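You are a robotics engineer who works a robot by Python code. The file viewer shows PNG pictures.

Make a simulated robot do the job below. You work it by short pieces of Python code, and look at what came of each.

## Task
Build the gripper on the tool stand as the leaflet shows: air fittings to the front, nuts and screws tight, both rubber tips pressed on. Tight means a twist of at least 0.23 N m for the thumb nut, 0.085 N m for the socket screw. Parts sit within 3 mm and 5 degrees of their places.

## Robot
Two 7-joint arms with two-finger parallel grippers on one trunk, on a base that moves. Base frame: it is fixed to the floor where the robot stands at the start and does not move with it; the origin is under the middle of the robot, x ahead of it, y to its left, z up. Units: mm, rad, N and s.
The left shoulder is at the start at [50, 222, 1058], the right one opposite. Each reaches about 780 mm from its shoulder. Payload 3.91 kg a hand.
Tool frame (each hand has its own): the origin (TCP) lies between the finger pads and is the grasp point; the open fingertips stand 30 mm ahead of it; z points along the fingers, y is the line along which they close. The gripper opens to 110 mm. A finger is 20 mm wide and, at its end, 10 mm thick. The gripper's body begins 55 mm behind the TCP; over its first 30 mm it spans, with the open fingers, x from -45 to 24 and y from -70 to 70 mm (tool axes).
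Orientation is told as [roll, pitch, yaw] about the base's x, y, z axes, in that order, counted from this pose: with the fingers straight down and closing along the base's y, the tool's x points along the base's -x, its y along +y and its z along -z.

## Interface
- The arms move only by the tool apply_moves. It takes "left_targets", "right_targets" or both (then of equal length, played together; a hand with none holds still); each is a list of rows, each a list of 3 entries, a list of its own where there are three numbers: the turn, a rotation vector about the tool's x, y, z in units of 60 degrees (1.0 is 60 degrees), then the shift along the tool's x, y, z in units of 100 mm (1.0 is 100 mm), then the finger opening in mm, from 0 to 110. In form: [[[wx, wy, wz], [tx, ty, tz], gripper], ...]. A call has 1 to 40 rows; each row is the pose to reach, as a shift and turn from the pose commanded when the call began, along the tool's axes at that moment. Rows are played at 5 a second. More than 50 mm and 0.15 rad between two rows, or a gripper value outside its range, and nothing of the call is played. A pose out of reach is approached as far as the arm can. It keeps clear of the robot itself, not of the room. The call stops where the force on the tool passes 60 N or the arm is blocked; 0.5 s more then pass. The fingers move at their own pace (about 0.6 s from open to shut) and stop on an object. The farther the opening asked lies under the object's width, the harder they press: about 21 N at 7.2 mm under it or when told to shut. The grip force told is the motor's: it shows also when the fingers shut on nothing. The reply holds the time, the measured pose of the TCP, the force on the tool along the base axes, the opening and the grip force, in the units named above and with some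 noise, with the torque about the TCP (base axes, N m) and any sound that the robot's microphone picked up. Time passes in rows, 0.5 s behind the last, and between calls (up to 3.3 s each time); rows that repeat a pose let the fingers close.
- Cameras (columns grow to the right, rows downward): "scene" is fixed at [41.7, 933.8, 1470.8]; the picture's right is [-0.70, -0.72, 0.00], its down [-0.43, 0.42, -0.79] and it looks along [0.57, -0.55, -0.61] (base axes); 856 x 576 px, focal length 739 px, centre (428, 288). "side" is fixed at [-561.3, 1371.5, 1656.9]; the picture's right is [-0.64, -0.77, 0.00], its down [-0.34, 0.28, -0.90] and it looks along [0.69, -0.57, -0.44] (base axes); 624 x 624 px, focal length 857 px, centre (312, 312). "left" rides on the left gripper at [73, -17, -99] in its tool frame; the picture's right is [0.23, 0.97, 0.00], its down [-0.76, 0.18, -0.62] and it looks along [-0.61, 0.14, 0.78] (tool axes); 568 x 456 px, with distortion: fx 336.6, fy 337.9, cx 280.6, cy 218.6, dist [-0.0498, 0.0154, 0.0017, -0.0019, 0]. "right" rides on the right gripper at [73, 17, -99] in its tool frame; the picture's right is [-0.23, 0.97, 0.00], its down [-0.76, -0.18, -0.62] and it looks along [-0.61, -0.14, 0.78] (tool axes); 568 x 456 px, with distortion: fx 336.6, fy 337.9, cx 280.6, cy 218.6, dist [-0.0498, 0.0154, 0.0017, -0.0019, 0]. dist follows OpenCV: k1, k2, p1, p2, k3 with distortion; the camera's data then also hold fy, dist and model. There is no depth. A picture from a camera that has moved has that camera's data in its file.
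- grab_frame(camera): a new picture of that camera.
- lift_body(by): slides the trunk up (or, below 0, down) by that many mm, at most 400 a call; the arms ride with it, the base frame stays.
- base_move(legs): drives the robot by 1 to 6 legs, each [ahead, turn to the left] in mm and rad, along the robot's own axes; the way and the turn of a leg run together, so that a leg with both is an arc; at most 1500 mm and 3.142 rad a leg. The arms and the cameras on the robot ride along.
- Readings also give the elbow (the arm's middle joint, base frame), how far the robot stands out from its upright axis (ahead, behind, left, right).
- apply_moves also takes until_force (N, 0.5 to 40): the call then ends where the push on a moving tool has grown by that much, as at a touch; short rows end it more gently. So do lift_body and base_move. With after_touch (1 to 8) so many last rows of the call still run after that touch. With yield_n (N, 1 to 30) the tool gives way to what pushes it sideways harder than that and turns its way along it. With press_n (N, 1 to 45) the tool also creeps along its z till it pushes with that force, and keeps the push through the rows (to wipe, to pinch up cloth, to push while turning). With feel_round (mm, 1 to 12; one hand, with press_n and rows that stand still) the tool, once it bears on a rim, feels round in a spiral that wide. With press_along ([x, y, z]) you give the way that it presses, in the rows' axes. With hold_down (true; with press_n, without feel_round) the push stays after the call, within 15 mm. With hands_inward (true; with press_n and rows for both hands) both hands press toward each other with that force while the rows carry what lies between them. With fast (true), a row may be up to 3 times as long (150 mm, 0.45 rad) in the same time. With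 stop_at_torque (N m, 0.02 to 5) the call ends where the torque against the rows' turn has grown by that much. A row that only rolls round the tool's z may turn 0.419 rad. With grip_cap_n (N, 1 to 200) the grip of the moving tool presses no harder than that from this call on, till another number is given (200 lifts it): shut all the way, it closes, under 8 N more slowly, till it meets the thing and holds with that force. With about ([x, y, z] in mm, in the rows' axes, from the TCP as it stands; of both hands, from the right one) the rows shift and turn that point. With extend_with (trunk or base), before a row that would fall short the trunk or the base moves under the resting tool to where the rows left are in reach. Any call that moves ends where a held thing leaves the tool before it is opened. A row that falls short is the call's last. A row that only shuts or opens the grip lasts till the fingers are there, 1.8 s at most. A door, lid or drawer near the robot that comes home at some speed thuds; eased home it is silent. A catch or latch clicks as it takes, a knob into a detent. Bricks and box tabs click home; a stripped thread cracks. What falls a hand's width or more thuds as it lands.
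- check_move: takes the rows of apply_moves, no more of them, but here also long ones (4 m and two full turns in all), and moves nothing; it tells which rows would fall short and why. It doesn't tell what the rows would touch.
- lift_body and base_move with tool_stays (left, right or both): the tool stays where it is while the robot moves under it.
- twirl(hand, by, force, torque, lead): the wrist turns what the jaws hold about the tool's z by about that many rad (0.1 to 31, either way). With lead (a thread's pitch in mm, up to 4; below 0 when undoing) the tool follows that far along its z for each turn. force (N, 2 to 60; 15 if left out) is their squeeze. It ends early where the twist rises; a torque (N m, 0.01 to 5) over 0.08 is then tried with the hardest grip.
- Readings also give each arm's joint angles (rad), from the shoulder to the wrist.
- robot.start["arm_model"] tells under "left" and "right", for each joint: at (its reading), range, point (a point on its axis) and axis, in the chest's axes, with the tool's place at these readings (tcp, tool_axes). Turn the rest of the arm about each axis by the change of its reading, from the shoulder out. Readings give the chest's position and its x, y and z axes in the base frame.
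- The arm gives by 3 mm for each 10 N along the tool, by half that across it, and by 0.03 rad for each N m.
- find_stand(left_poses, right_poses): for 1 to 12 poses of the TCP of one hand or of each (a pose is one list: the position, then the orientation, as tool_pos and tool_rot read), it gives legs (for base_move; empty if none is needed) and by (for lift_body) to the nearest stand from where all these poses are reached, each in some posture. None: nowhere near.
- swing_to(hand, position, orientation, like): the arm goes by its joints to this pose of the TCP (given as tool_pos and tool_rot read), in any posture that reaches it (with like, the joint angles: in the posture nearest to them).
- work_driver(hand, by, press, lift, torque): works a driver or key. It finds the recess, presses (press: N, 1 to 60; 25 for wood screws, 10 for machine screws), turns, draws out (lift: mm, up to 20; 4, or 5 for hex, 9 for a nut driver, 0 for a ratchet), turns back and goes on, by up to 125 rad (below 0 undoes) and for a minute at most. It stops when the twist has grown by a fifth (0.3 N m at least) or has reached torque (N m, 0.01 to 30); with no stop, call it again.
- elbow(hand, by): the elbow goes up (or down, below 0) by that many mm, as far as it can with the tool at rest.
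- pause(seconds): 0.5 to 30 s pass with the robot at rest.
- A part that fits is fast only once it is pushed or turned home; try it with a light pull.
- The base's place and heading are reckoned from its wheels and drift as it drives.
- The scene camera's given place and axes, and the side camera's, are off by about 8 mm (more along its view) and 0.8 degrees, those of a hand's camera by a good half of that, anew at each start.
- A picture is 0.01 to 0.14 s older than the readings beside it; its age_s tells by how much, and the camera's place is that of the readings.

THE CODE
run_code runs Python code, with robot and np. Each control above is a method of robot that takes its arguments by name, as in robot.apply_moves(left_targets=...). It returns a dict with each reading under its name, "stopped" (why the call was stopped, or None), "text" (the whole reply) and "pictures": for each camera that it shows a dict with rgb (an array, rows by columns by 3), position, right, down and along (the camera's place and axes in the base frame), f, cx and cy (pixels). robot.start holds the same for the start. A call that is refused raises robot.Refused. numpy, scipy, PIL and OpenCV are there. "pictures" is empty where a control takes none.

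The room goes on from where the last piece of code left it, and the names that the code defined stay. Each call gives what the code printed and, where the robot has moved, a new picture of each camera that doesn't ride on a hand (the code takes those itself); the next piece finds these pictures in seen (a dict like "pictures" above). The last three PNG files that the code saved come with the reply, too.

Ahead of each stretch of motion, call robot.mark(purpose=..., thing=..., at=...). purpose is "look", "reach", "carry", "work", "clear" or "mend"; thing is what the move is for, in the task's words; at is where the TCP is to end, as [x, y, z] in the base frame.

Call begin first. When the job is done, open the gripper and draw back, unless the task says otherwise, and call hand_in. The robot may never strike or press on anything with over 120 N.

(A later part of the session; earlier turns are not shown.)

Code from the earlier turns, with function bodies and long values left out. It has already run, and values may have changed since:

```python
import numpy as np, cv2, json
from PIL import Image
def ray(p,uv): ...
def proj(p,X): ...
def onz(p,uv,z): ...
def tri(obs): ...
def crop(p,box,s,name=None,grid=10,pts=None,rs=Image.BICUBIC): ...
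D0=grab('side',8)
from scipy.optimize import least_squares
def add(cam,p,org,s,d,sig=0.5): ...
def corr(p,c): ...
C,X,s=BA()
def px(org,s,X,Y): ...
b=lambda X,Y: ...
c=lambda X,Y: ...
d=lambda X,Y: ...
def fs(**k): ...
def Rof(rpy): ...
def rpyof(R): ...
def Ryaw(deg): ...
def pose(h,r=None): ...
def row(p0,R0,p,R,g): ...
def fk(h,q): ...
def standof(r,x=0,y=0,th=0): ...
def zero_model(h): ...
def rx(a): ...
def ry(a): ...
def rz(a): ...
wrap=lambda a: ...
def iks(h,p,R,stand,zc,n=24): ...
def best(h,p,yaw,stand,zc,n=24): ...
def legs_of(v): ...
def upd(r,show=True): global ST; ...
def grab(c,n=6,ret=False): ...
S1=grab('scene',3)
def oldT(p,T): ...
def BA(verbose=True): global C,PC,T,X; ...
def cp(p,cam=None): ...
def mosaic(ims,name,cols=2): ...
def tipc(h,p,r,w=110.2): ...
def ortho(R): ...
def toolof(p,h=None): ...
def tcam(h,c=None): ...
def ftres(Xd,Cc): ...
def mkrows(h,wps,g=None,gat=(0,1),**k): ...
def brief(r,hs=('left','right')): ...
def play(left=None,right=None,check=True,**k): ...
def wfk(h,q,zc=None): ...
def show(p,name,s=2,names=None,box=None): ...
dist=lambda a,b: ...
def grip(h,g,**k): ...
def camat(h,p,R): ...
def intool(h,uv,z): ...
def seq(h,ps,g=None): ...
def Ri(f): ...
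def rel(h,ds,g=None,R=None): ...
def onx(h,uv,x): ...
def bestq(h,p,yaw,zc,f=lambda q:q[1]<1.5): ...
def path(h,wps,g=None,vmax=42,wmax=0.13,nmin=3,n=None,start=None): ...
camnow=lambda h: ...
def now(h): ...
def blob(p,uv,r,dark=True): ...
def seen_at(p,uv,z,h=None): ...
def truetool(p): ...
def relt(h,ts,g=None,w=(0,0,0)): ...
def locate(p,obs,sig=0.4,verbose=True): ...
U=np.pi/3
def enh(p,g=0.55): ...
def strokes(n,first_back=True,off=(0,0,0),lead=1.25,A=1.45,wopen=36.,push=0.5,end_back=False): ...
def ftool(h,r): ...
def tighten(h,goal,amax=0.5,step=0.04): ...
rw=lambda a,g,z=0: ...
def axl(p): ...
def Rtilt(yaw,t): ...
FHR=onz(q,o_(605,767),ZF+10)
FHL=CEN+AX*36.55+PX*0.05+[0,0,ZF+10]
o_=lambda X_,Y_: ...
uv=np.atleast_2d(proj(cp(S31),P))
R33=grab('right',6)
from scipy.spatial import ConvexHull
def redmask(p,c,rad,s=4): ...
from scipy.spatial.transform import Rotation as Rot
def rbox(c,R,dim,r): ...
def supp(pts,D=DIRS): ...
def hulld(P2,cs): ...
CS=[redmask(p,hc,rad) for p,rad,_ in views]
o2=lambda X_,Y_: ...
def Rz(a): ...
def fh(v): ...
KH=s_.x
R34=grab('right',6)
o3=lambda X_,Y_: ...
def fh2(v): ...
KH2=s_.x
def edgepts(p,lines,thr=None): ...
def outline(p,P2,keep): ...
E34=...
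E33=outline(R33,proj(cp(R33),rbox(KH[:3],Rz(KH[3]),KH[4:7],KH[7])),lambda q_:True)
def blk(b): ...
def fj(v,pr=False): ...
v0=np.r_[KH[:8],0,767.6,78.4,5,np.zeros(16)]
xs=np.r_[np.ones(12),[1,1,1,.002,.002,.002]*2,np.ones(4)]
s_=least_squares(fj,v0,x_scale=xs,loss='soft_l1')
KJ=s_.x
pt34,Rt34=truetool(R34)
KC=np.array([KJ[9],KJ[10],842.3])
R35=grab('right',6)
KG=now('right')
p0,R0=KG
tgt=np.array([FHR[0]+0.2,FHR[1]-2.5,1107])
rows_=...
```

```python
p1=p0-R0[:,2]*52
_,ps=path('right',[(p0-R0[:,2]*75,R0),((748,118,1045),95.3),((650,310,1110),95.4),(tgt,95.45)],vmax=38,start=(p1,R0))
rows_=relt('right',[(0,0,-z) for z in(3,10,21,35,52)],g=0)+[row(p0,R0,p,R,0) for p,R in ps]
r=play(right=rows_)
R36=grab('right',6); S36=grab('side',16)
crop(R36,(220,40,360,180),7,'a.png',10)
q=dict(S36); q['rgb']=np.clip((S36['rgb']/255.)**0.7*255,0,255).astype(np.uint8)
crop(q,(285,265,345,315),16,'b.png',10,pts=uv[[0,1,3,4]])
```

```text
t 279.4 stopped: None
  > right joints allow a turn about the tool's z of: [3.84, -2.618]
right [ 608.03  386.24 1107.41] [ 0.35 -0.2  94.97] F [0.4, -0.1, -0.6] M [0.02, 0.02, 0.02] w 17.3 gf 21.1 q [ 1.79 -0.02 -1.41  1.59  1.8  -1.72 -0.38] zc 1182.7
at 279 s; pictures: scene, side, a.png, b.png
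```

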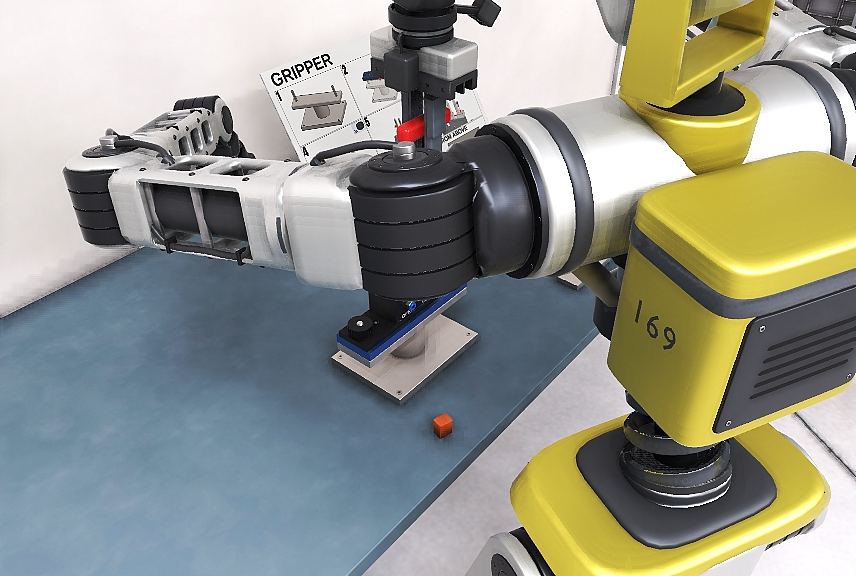

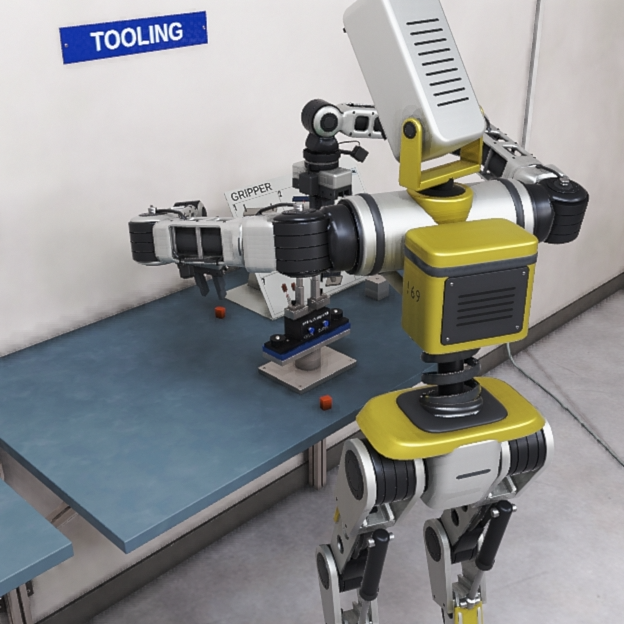

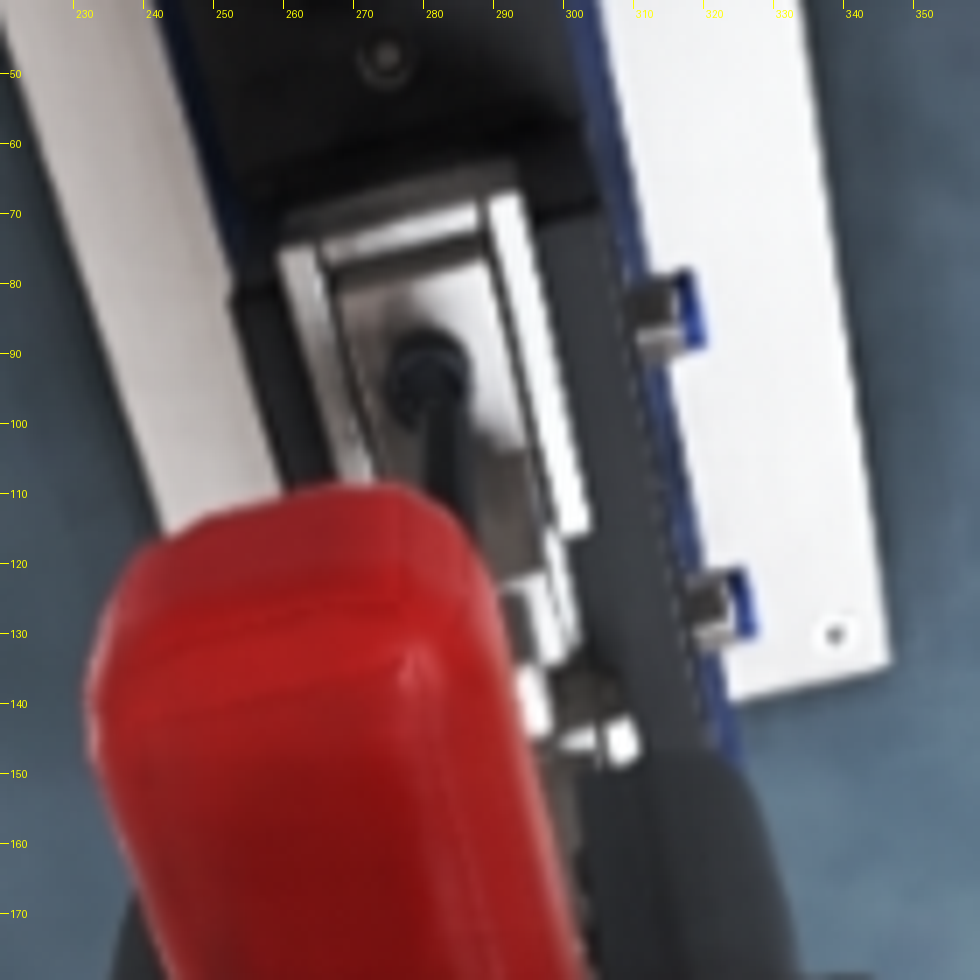

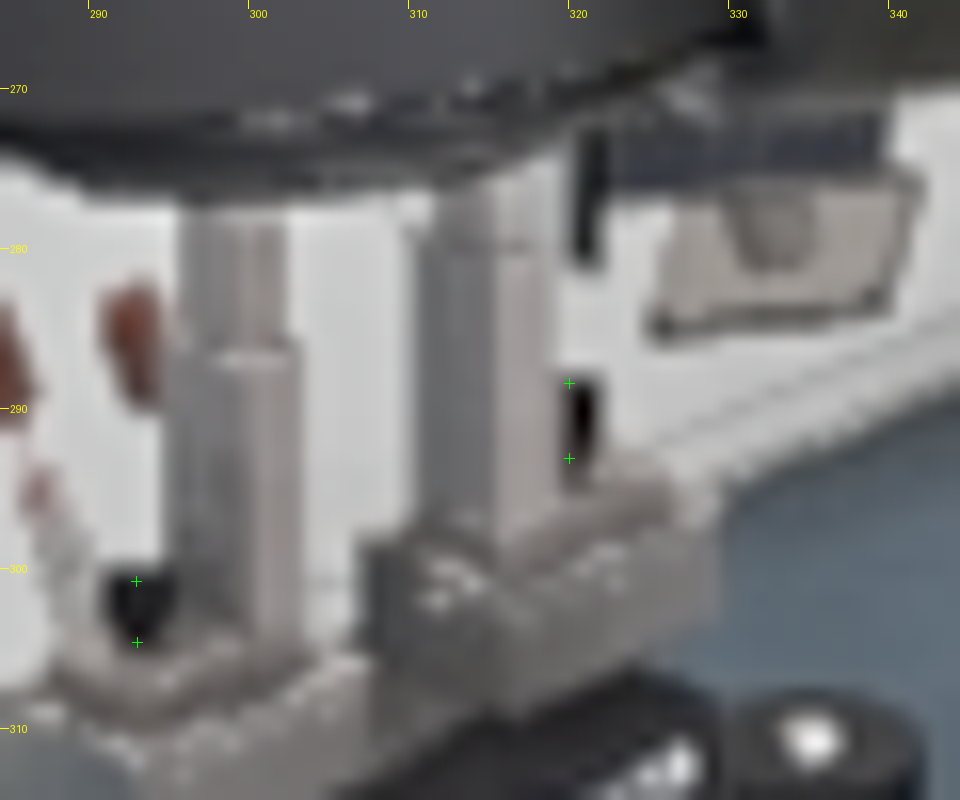

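```python
R36=grab('right',20)
q=dict(R36); q['rgb']=np.clip((np.clip(R36['rgb']-8.,0,255)/90.)**0.8*255,0,255).astype(np.uint8)
crop(q,(262,78,302,118),24,'a.png',5)
crop(R36,(230,0,370,150),6,'b.png',10)
for k in('aRon','aRof','aRin','pNL','qNL','stR'): print(k,np.ravel(proj(cp(R36),X[k])).round(1))
```

```text
aRon [294.   66.5]
aRof [259.7  75.6]
aRin [304.2 115.6]
pNL [347.4 134.2]
qNL [339.4 129.7]
stR [267.8  17.5]
at 279 s; pictures: a.png, b.png
```

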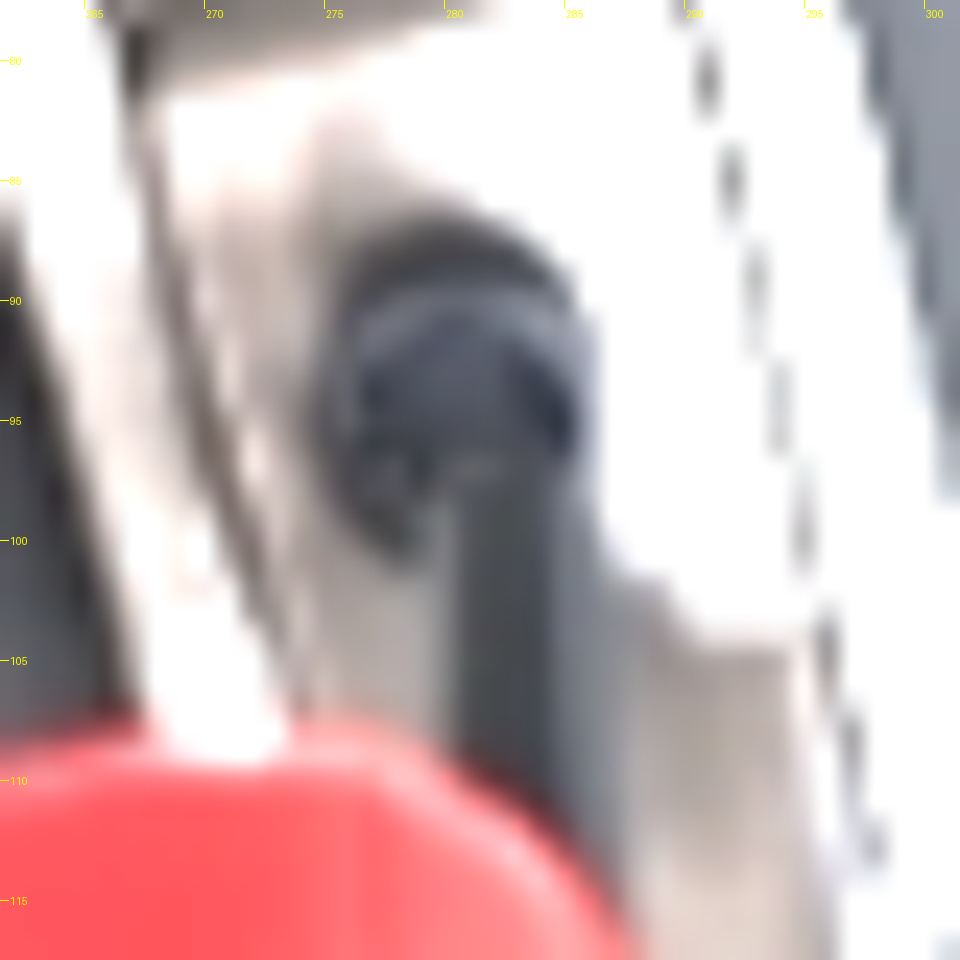

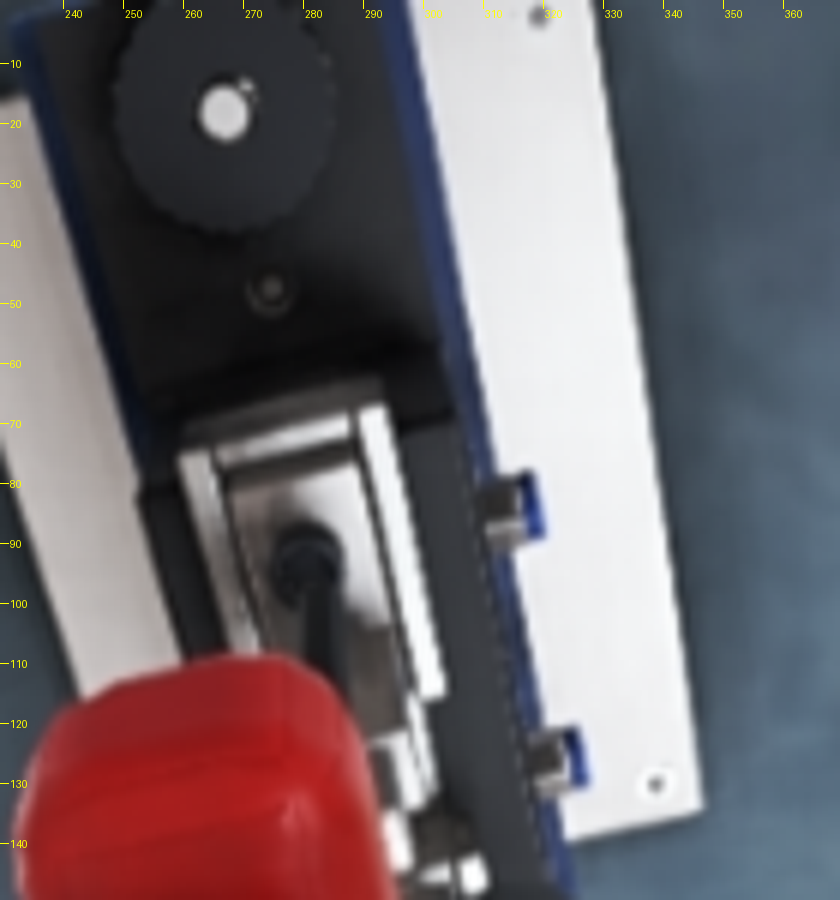

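```python
o4=lambda X_,Y_:px((230,0),6,X_,Y_)
pt36,Rt36=locate(R36,[('aRon',o4(387,403)),('aRof',o4(179,455)),('aRin',o4(447,694)),('pNL',o4(704,808)),('qNL',o4(656,783)),('stR',o4(225,112)),('qNR',o4(539,15))])
print(pt36,np.degrees(rpyof(Rt36)))
for z in(961,962,963,964): 
    h_=onz(cp(R36),(280.6,94.6),z); print(z,axl(h_),np.ravel(proj(cp(S36),h_)).round(1))
for z in(976,978,980,982):
    t_=onz(cp(R36),(282.6,99.4),z); print(z,axl(t_),np.ravel(proj(cp(S36),t_)).round(1),Rt36.T@(t_-pt36))
```

```text
resid [-0.4 -0.1  0.   0.3 -0.2  0.3  0.1  0.   0.  -0.2  0.4 -0.4  0.3 -0. ] corr [-0.12  0.54 -0.63] [1.02 1.1  1.28]
[ 608.32  385.4  1108.28] [ 0.41 -0.13 94.99]
961 [-36.73   0.43 961.  ] [319.8 289.4]
962 [-37.04   0.37 962.  ] [320.  288.9]
963 [-37.36   0.31 963.  ] [320.1 288.4]
964 [-37.67   0.24 964.  ] [320.3 287.9]
976 [-37.92  -1.06 976.  ] [320.8 282.5] [ -1.34  -0.32 132.29]
978 [-38.58  -1.18 978.  ] [321.1 281.5] [ -0.69  -0.19 130.29]
980 [-39.25  -1.3  980.  ] [321.4 280.4] [ -0.03  -0.06 128.29]
982 [-39.91  -1.43 982.  ] [321.7 279.4] [  0.63   0.07 126.28]
at 279 s; pictures: none, as the robot has not moved
```

```python
kT=np.array([-0.3,-0.1,129.1])
hR=onz(cp(R36),(280.6,94.6),962.3)
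Rd=Ryaw(95.0); pd=hR+[0,0,5]-Rd@kT
robot.mark(purpose='carry',thing='hex key',at=[float(v) for v in pd])
r=play(right=mkrows('right',[(pd,Rd)],g=0,start=(pt36,Rt36),n=4))
R37=grab('right',12); S37=grab('side',12)
q=dict(R37); q['rgb']=np.clip((np.clip(R37['rgb']-8.,0,255)/90.)**0.8*255,0,255).astype(np.uint8)
a=crop(q,(262,78,302,118),16,None,5)
q=dict(S37); q['rgb']=np.clip((S37['rgb']/255.)**0.7*255,0,255).astype(np.uint8)
b=crop(q,(300,268,340,308),16,None,10,pts=[np.ravel(proj(cp(S37),hR))])
im=Image.new('RGB',(1280,640)); im.paste(a,(0,0)); im.paste(b,(640,0)); im.save('a.png')
print(np.ravel(seen_at('right',kT+[0,0,5])) if False else '')
```

```text
t 280.6 stopped: None
  > right joints allow a turn about the tool's z of: [3.84, -2.618]
right [ 609.86  387.42 1093.91] [-0.31 -0.24 95.14] F [-0.1, 0.2, -1.2] M [-0.02, 0.01, -0.01] w 17.3 gf 21.2 q [ 1.77 -0.02 -1.43  1.61  1.77 -1.69 -0.37] zc 1182.7
at 281 s; pictures: scene, side, a.png
```

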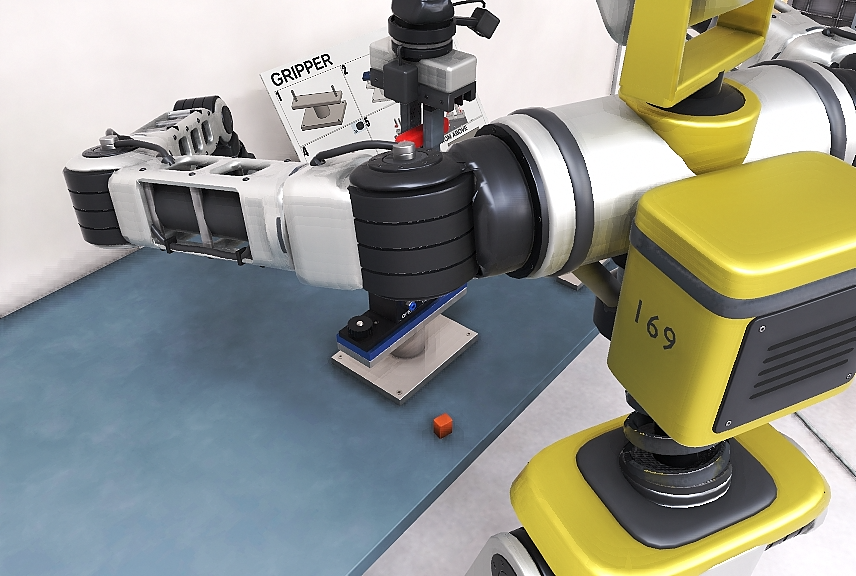

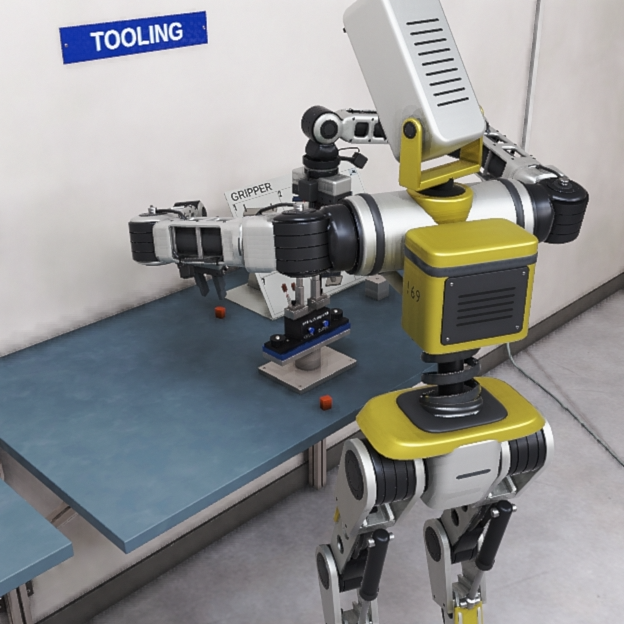

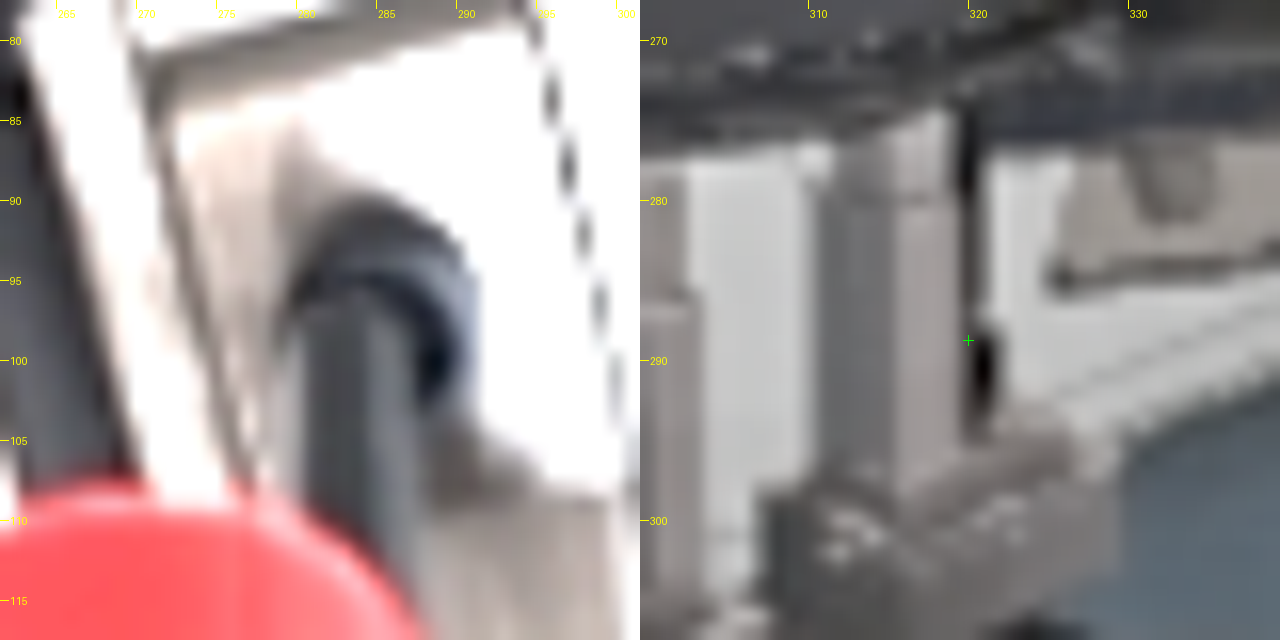

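```python
crop(R37,(230,0,370,150),6,'b.png',10)
for z in (131.5,132.5,133.5): print(intool('right',(285.2,98.9),z)-kT)
```

```text
[-0.86  1.65  2.4 ]
[-1.19  1.6   3.4 ]
[-1.52  1.54  4.4 ]
at 281 s; pictures: b.png
```

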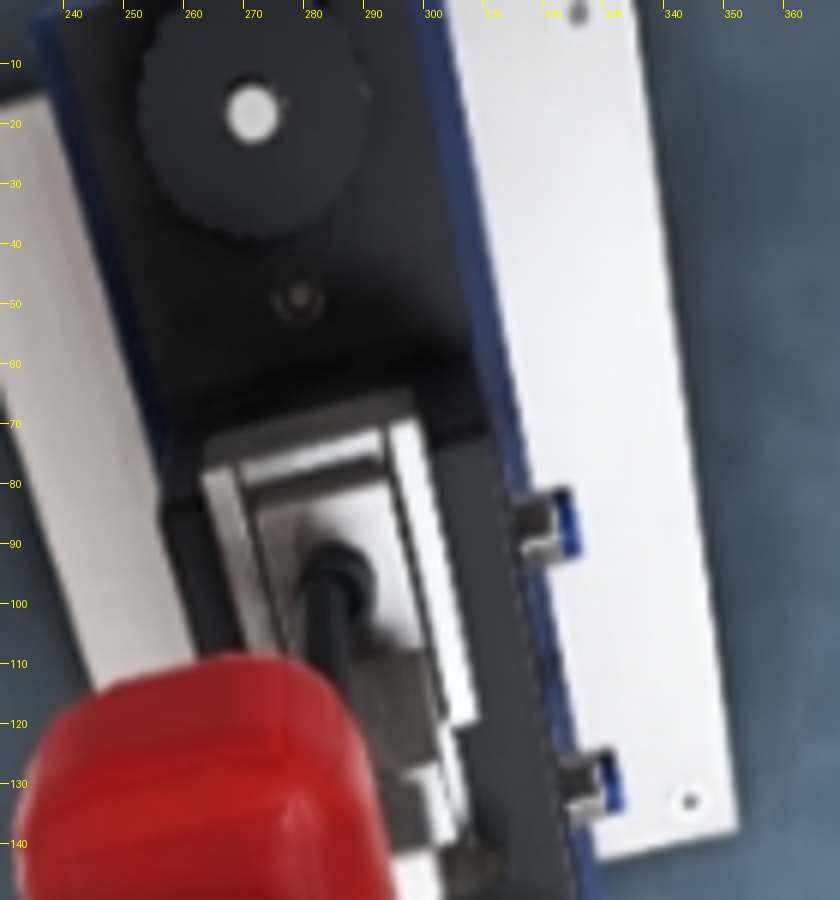

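```python
pt37,Rt37=locate(R37,[('aRon',o4(417,418)),('aRof',o4(202,474)),('aRin',o4(480,718)),('pNL',o4(739,828)),('qNL',o4(690,801)),('stR',o4(252,114)),('qNR',o4(578,13))])
e=Rt37.T@(hR-pt37)-kT; print(pt37,np.degrees(rpyof(Rt37)),e)
e2=intool('right',(285.2,98.9),kT[2]+e[2])-kT; print(e2)
em=(e+e2)/2
r=play(right=relt('right',[(em[0],em[1],em[2]-5)]*2,g=0))
R38=grab('right',12)
q=dict(R38); q['rgb']=np.clip((np.clip(R38['rgb']-8.,0,255)/90.)**0.8*255,0,255).astype(np.uint8)
crop(q,(262,78,302,118),16,'a.png',5,pts=[np.ravel(proj(tcam('right'),kT+[0,0,5]))])
```

```text
resid [ 0.   0.1  0.   0.1 -0.4  0.9 -0.1 -0.  -0.1 -0.1  0.4 -0.6  0.1 -0.2] corr [ 1.13  0.61 -1.53] [2.25 0.3  1.74]
[ 610.05  386.01 1095.83] [-0.23 -0.15 95.04] [-1.35  1.63  4.43]
[-1.53  1.54  4.43]
t 281.1 stopped: None
  > right joints allow a turn about the tool's z of: [3.84, -2.618]
right [ 607.75  387.86 1096.47] [-0.34 -0.24 95.1 ] F [-0.2, 0.1, -0.5] M [0.0, 0.0, -0.03] w 17.3 gf 20.8 q [ 1.77 -0.02 -1.43  1.61  1.77 -1.69 -0.37] zc 1182.7
at 281 s; pictures: scene, side, a.png
```

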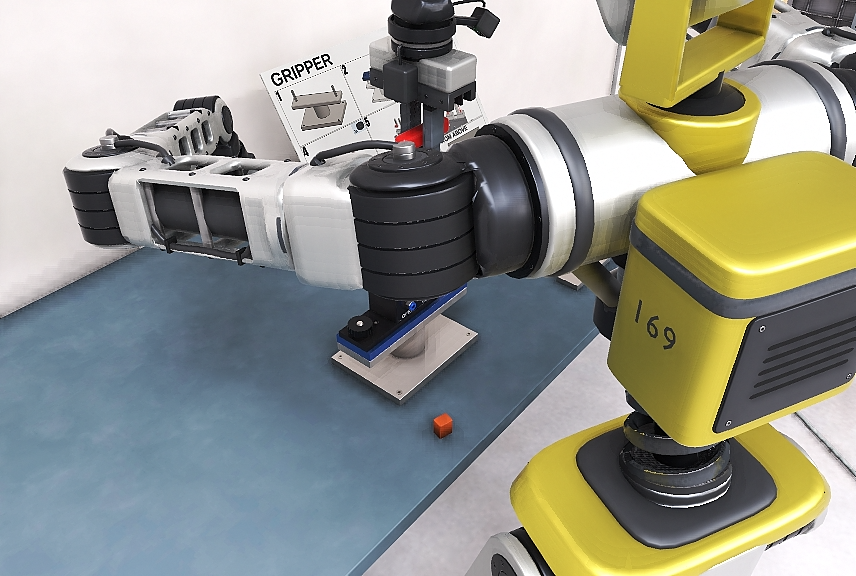

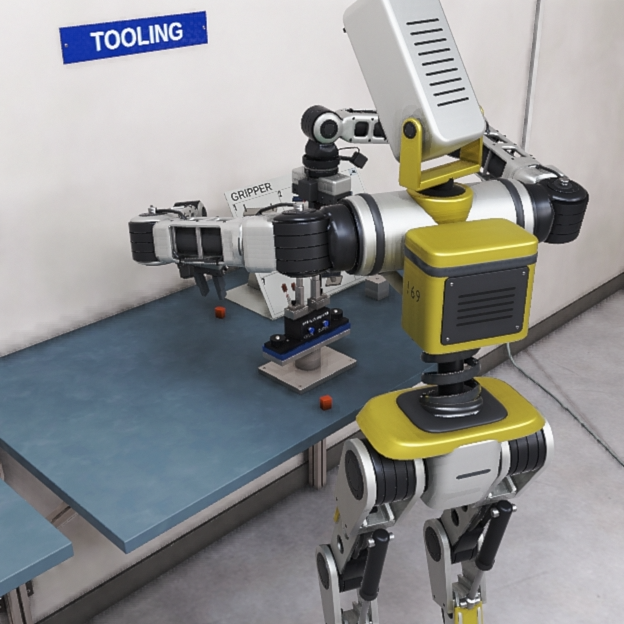

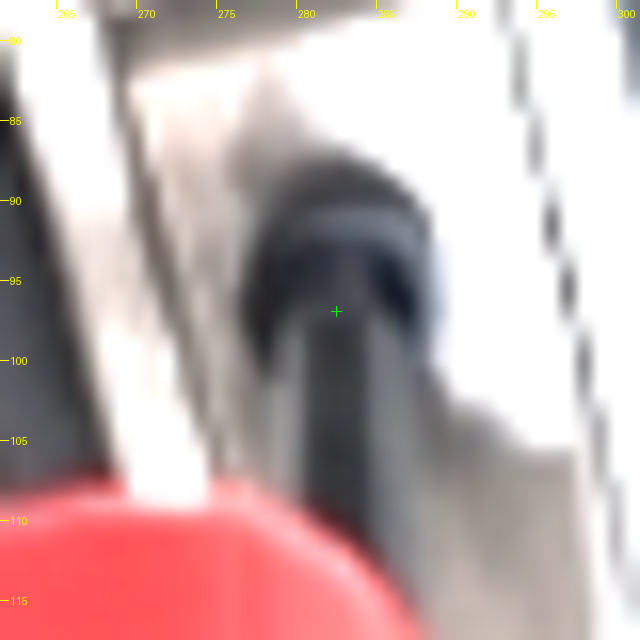

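```python
robot.mark(purpose='work',thing='socket screw',at=[607.8,387.9,1084])
r=upd(robot.work_driver(hand='right',by=60,press=10,lift=5,torque=0.16),False); brief(r,['right'])
print(r['text'][:700])
R39=grab('right',8); S39=grab('side',12)
q=dict(R39); q['rgb']=np.clip((R39['rgb']/255.)**0.6*255,0,255).astype(np.uint8)
a=crop(q,(242,58,322,138),8,None,10)
q=dict(S39); q['rgb']=np.clip((S39['rgb']/255.)**0.7*255,0,255).astype(np.uint8)
b=crop(q,(300,268,340,308),16,None,10,pts=[np.ravel(proj(cp(S39),hR))])
im=Image.new('RGB',(1280,640)); im.paste(a,(0,0)); im.paste(b,(640,0)); im.save('a.png')
```

```text
t 336.4 stopped: None
  > turned: 6.126
right [ 604.82  388.93 1093.08] [  0.64  -0.38 -67.27] F [0.3, 0.8, -0.8] M [0.0, -0.02, 0.01] w 17.3 gf 20.7 q [ 1.76 -0.02 -1.44  1.63  1.76 -1.68  2.48] zc 1188.0
clock: 336.4
left_tool_pos: [897.9, 454.5, 891.7]
left_tool_rot: [-0.003, -0.344, -1.15]
left_wrist_force: [-0.4, -0.1, -0.4]
left_wrist_torque: [0.02, 0.01, 0.02]
left_gripper_width: 34.1
left_finger_force: 0.2
left_joint angles: [1.34, 0.742, -1.578, 1.182, 1.606, -1.033, -0.38]
left_elbow: [666.3, 703.2, 1133.7]
right_tool_pos: [604.4, 389.1, 1094.1]
right_tool_rot: [0.013, -0.006, -1.174]
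right_wrist_force: [0.3, 0.8, -0.8]
right_wrist_torque: [0.0, -0.02, 0.01]
right_gripper_width: 17.3
right_finger_force: 20.7
right_joint angles: [1.765, -0.021, -1.44, 1.632, 1.758, -1.682, 2.484]
right_elbow: [509.9, 119.3, 1249.1]
trunk travel left (down, up): [-430.0, 53.0]
robot x, y, heading: [263
at 336 s; pictures: scene, side, a.png
```

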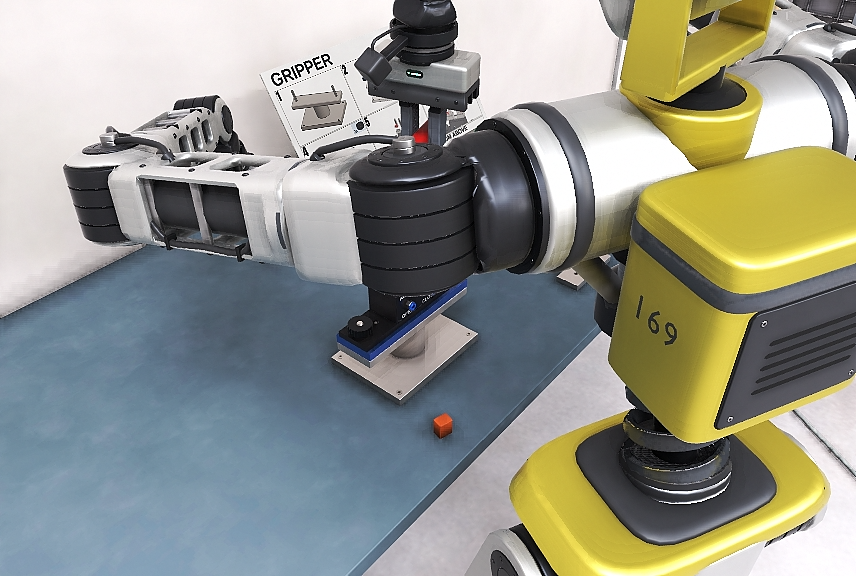

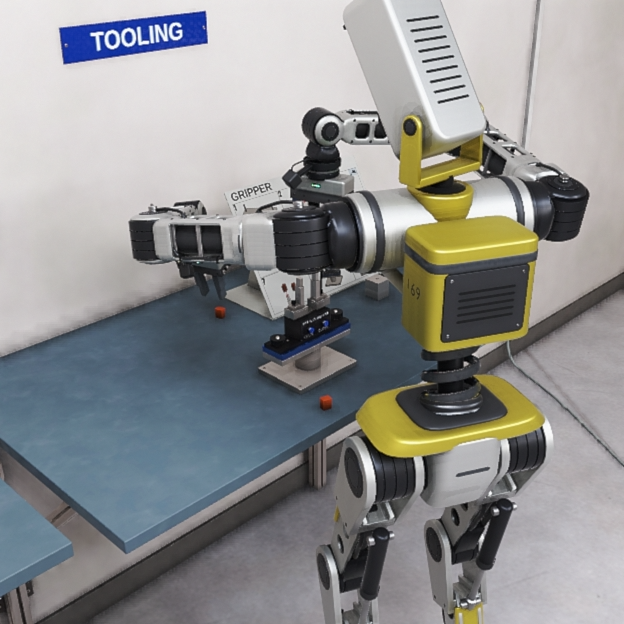

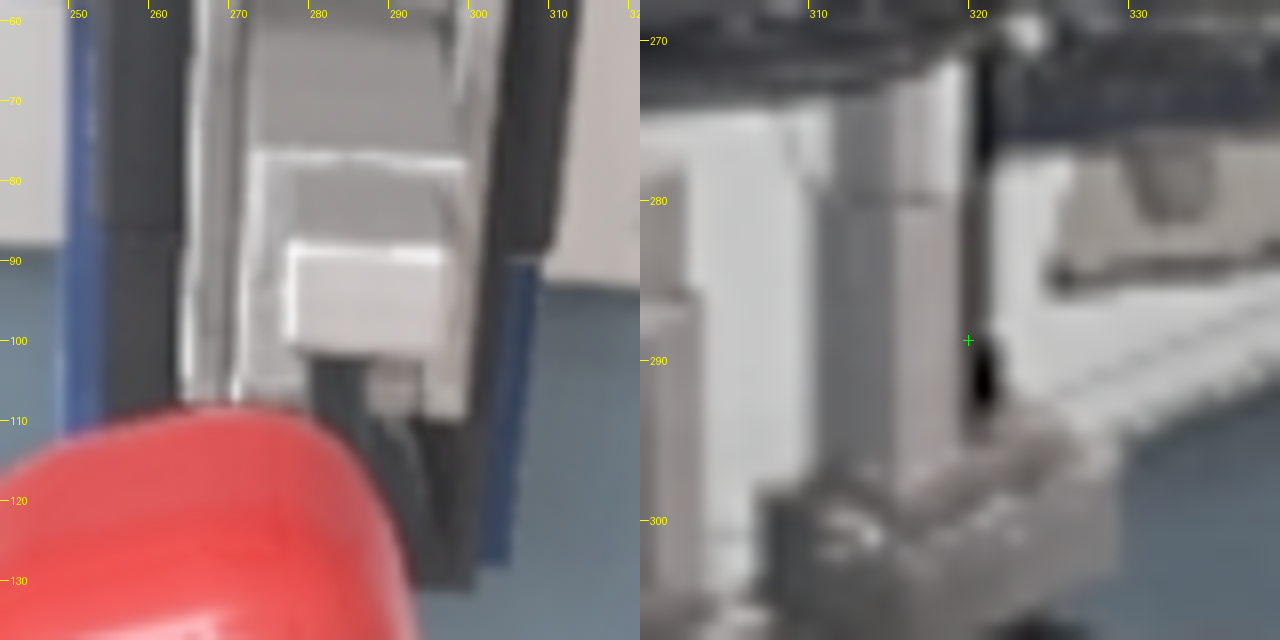

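```python
print(r['text'][700:]); print({k:v for k,v in r.items() if k not in('text','pictures') and not k.startswith(('left','right','chest'))})
Image.fromarray(R39['rgb']).resize((1136,912),Image.BICUBIC).save('a.png')
```

```text
.3, 419.4, -0.369]
stands out: [626.0, 293.0, 468.0, 293.0]
chest position: [260.8, 422.9, 1188.0]
chest axes: [[0.9333, -0.3591, 0.0], [0.3591, 0.9333, 0.0], [0.0, 0.0, 1.0]]
turned: 6.126
{'stopped': None, 'clock': 336.4, 'trunk travel left (down, up)': [-430.0, 53.0], 'robot x, y, heading': [263.3, 419.4, -0.369], 'stands out': [626.0, 293.0, 468.0, 293.0], 'turned': 6.126}
at 336 s; pictures: a.png
```

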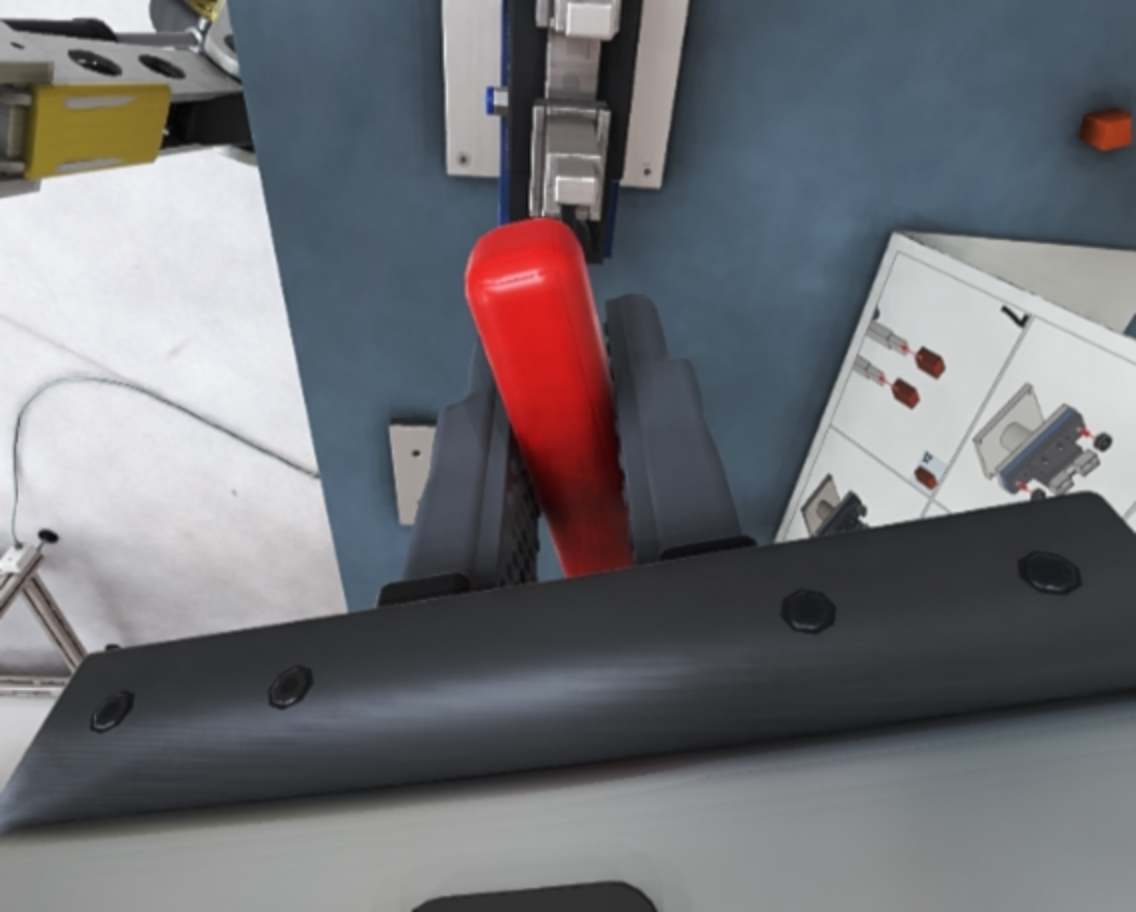

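```python
show(R39,'a.png',7,['pNR','pFR','qNR','qFR','aRin','aRif','aRof',hR],(210,20,350,140))
p_,R_=now('right'); print(axl(p_+R_@kT),axl(hR))
```

```text
[-36.43  -1.98 963.99] [-37.14   0.35 962.3 ]
at 336 s; pictures: a.png
```

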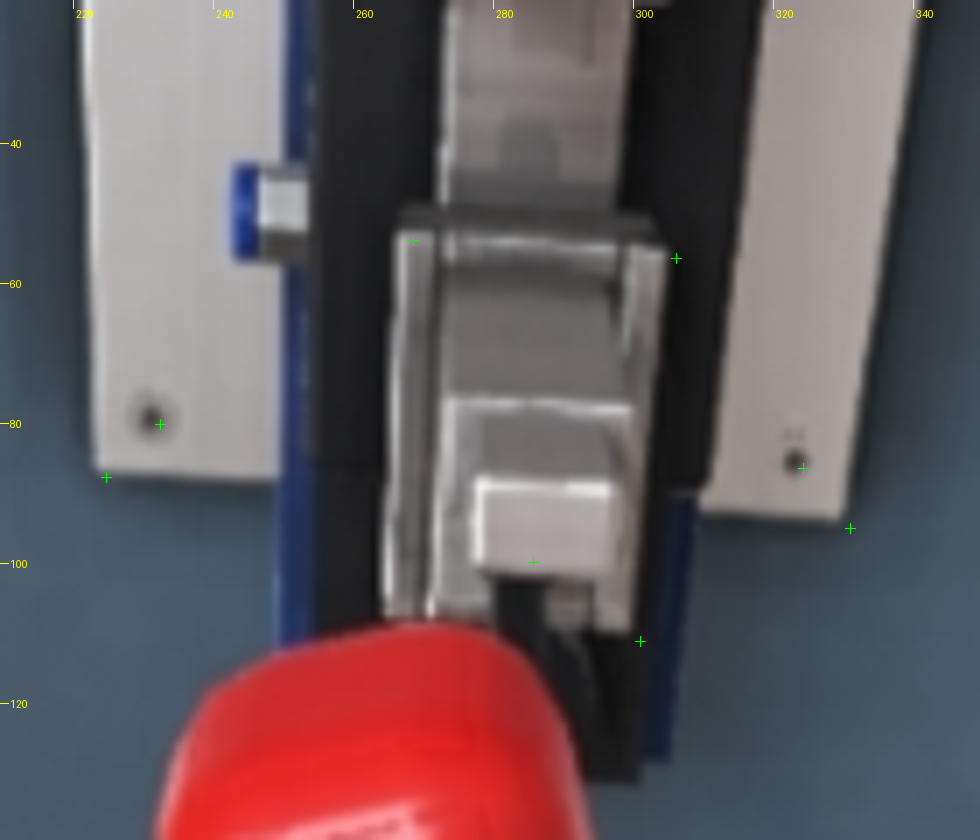

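```python
o5=lambda X_,Y_:px((210,20),7,X_,Y_)
pt39,Rt39=locate(R39,[('aRin',o5(399,232)),('aRif',o5(667,249)),('aRof',o5(630,632)),('pNR',o5(95,471)),('qNR',o5(151,418)),('pFR',o5(845,520)),('qFR',o5(795,461))])
print(pt39,np.degrees(rpyof(Rt39)),axl(pt39+Rt39@kT),Rt39.T@(hR-pt39)-kT)
print(np.ravel(proj(cp(S39),pt39+Rt39@kT)),np.ravel(proj(cp(S39),pt39+Rt39@(kT-[0,0,25]))))
```

```text
resid [ 0.3 -0.3 -0.3 -0.   0.   0.2  0.3 -0.1 -0.   0.  -0.4  0.2  0.2  0.1] corr [0.92 0.31 0.56] [-1.37  0.7   0.97]
[ 606.35  388.21 1091.94] [  0.59  -0.5  -67.29] [-37.6   -0.56 962.85] [0.18 1.   0.56]
[320.52 288.59] [320.61 276.94]
at 336 s; pictures: none, as the robot has not moved
```

```python
def rollback(ang,lift=3.5,step=0.40):
    n=int(np.ceil(abs(ang)/step))+1
    v=np.r_[0.5,np.ones(n-2),0.5]; a=np.cumsum(v)/v.sum()*ang
    return [[[0,0,0],[0,0,-lift/100],0.]]+[[[0,0,float(x/U)],[0,0,-lift/100],0.] for x in a]
r=play(right=rollback(-4*np.pi/3))
R40=grab('right',10)
def kview(p,name='a.png',names=('pNR','pFR','qNR','qFR','pNL','pFL','qNL','qFL','aRin','aRif','aRof','aRon','aLin','aLif','aLof','aLon')):
    a=show(p,None,5,list(names),(180,0,400,180))
    q=dict(p); q['rgb']=np.clip((np.clip(p['rgb']-8.,0,255)/90.)**0.8*255,0,255).astype(np.uint8)
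    crop(q,(262,78,302,118),16,'b.png',5,pts=[np.ravel(proj(tcam('right'),kT+[0,0,5]))]); a.save(name)
kview(R40)
```

```text
t 339.4 stopped: None
  > right joints allow a turn about the tool's z of: [5.236, -1.222]
right [ 606.67  387.78 1097.3 ] [ -0.24   0.79 172.78] F [-0.3, 0.2, -0.6] M [-0.01, 0.02, -0.01] w 17.3 gf 21.3 q [ 1.69 -0.03 -1.36  1.63  1.69 -1.77 -1.7 ] zc 1188.5
at 339 s; pictures: scene, side, b.png, a.png
```

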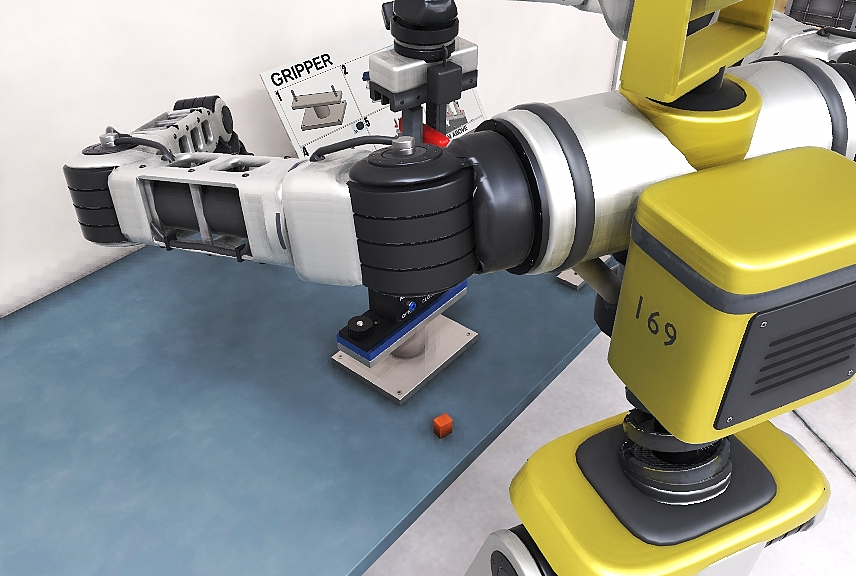

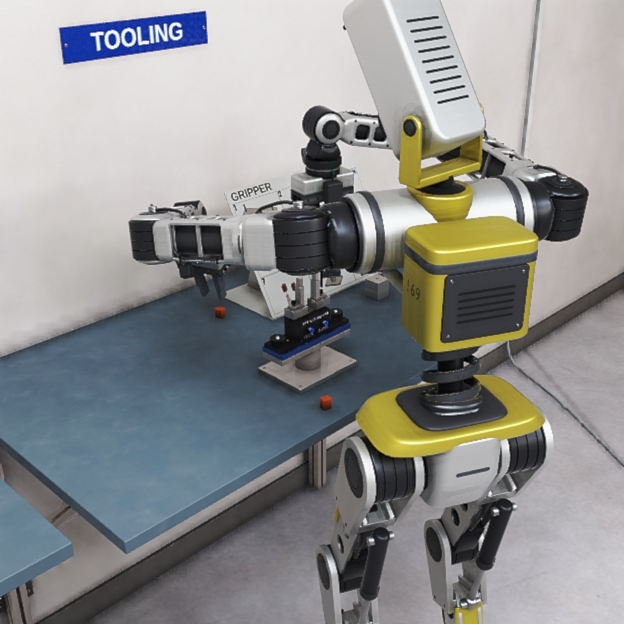

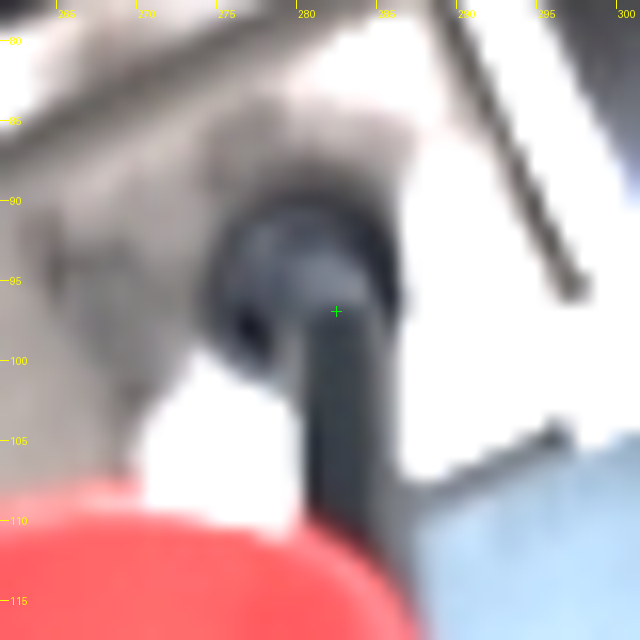

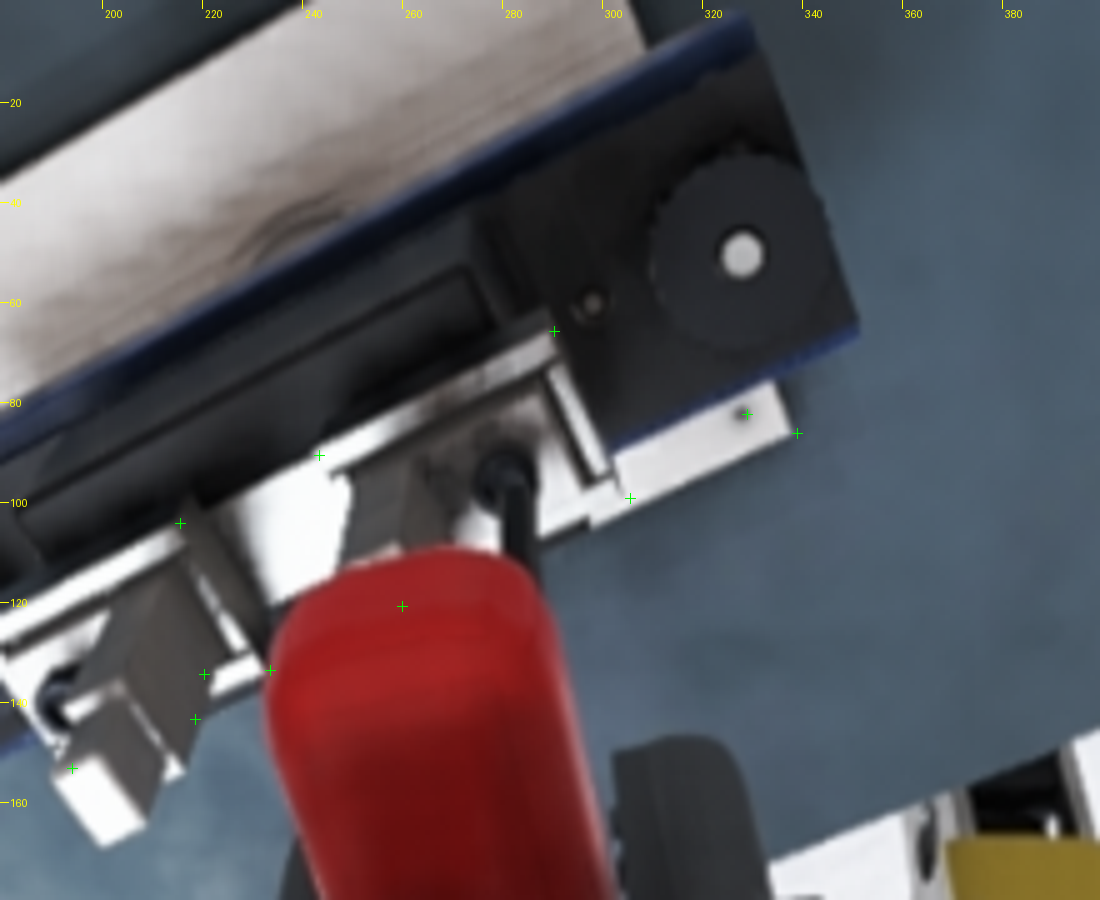

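```python
o6=lambda X_,Y_:px((180,0),5,X_,Y_)
pt40,Rt40=locate(R40,[('stR',o6(742,254)),('qNR',o6(743,413)),('pNR',o6(793,432)),('aRof',o6(550,328)),('aLif',o6(176,524)),('aLin',o6(266,674))])
print(pt40,np.degrees(rpyof(Rt40)),axl(pt40+Rt40@kT))
for z in(959,960,961,962): print(z,axl(onz(cp(R40),(280.2,95.6),z)))
```

```text
resid [ 0.5  0.3  0.   0.1  0.  -0.1 -0.2  0.4 -0.2 -0.1 -0.1 -0.8] corr [0.42 0.03 0.26] [-0.08  0.53  2.35]
[ 607.07  386.76 1096.63] [ -0.14   0.74 172.68] [-38.    -0.14 967.53]
959 [-36.5    0.51 959.  ]
960 [-36.63   0.79 960.  ]
961 [-36.77   1.07 961.  ]
962 [-36.91   1.35 962.  ]
at 339 s; pictures: none, as the robot has not moved
```

```python
hR=onz(cp(R40),(280.2,95.6),960.8)
Rd=Ryaw(172.7); pd=hR+[0,0,5]-Rd@kT
rw_=row(pt40,Rt40,pd,Rd,0); print(np.round(rw_[0],4),np.round(rw_[1],4))
r=play(right=[rw_,rw_])
R41=grab('right',10); kview(R41)
```

```text
[-0.   -0.01 -0.  ] [ 0.03 -0.02  0.02]
t 340.1 stopped: None
  > right joints allow a turn about the tool's z of: [5.236, -1.222]
right [ 608.75  389.37 1095.19] [  0.04  -0.22 172.71] F [0.1, 0.4, -0.3] M [0.01, 0.01, 0.01] w 17.3 gf 21.0 q [ 1.68 -0.04 -1.36  1.6   1.7  -1.77 -1.71] zc 1188.5
at 340 s; pictures: scene, side, b.png, a.png
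```

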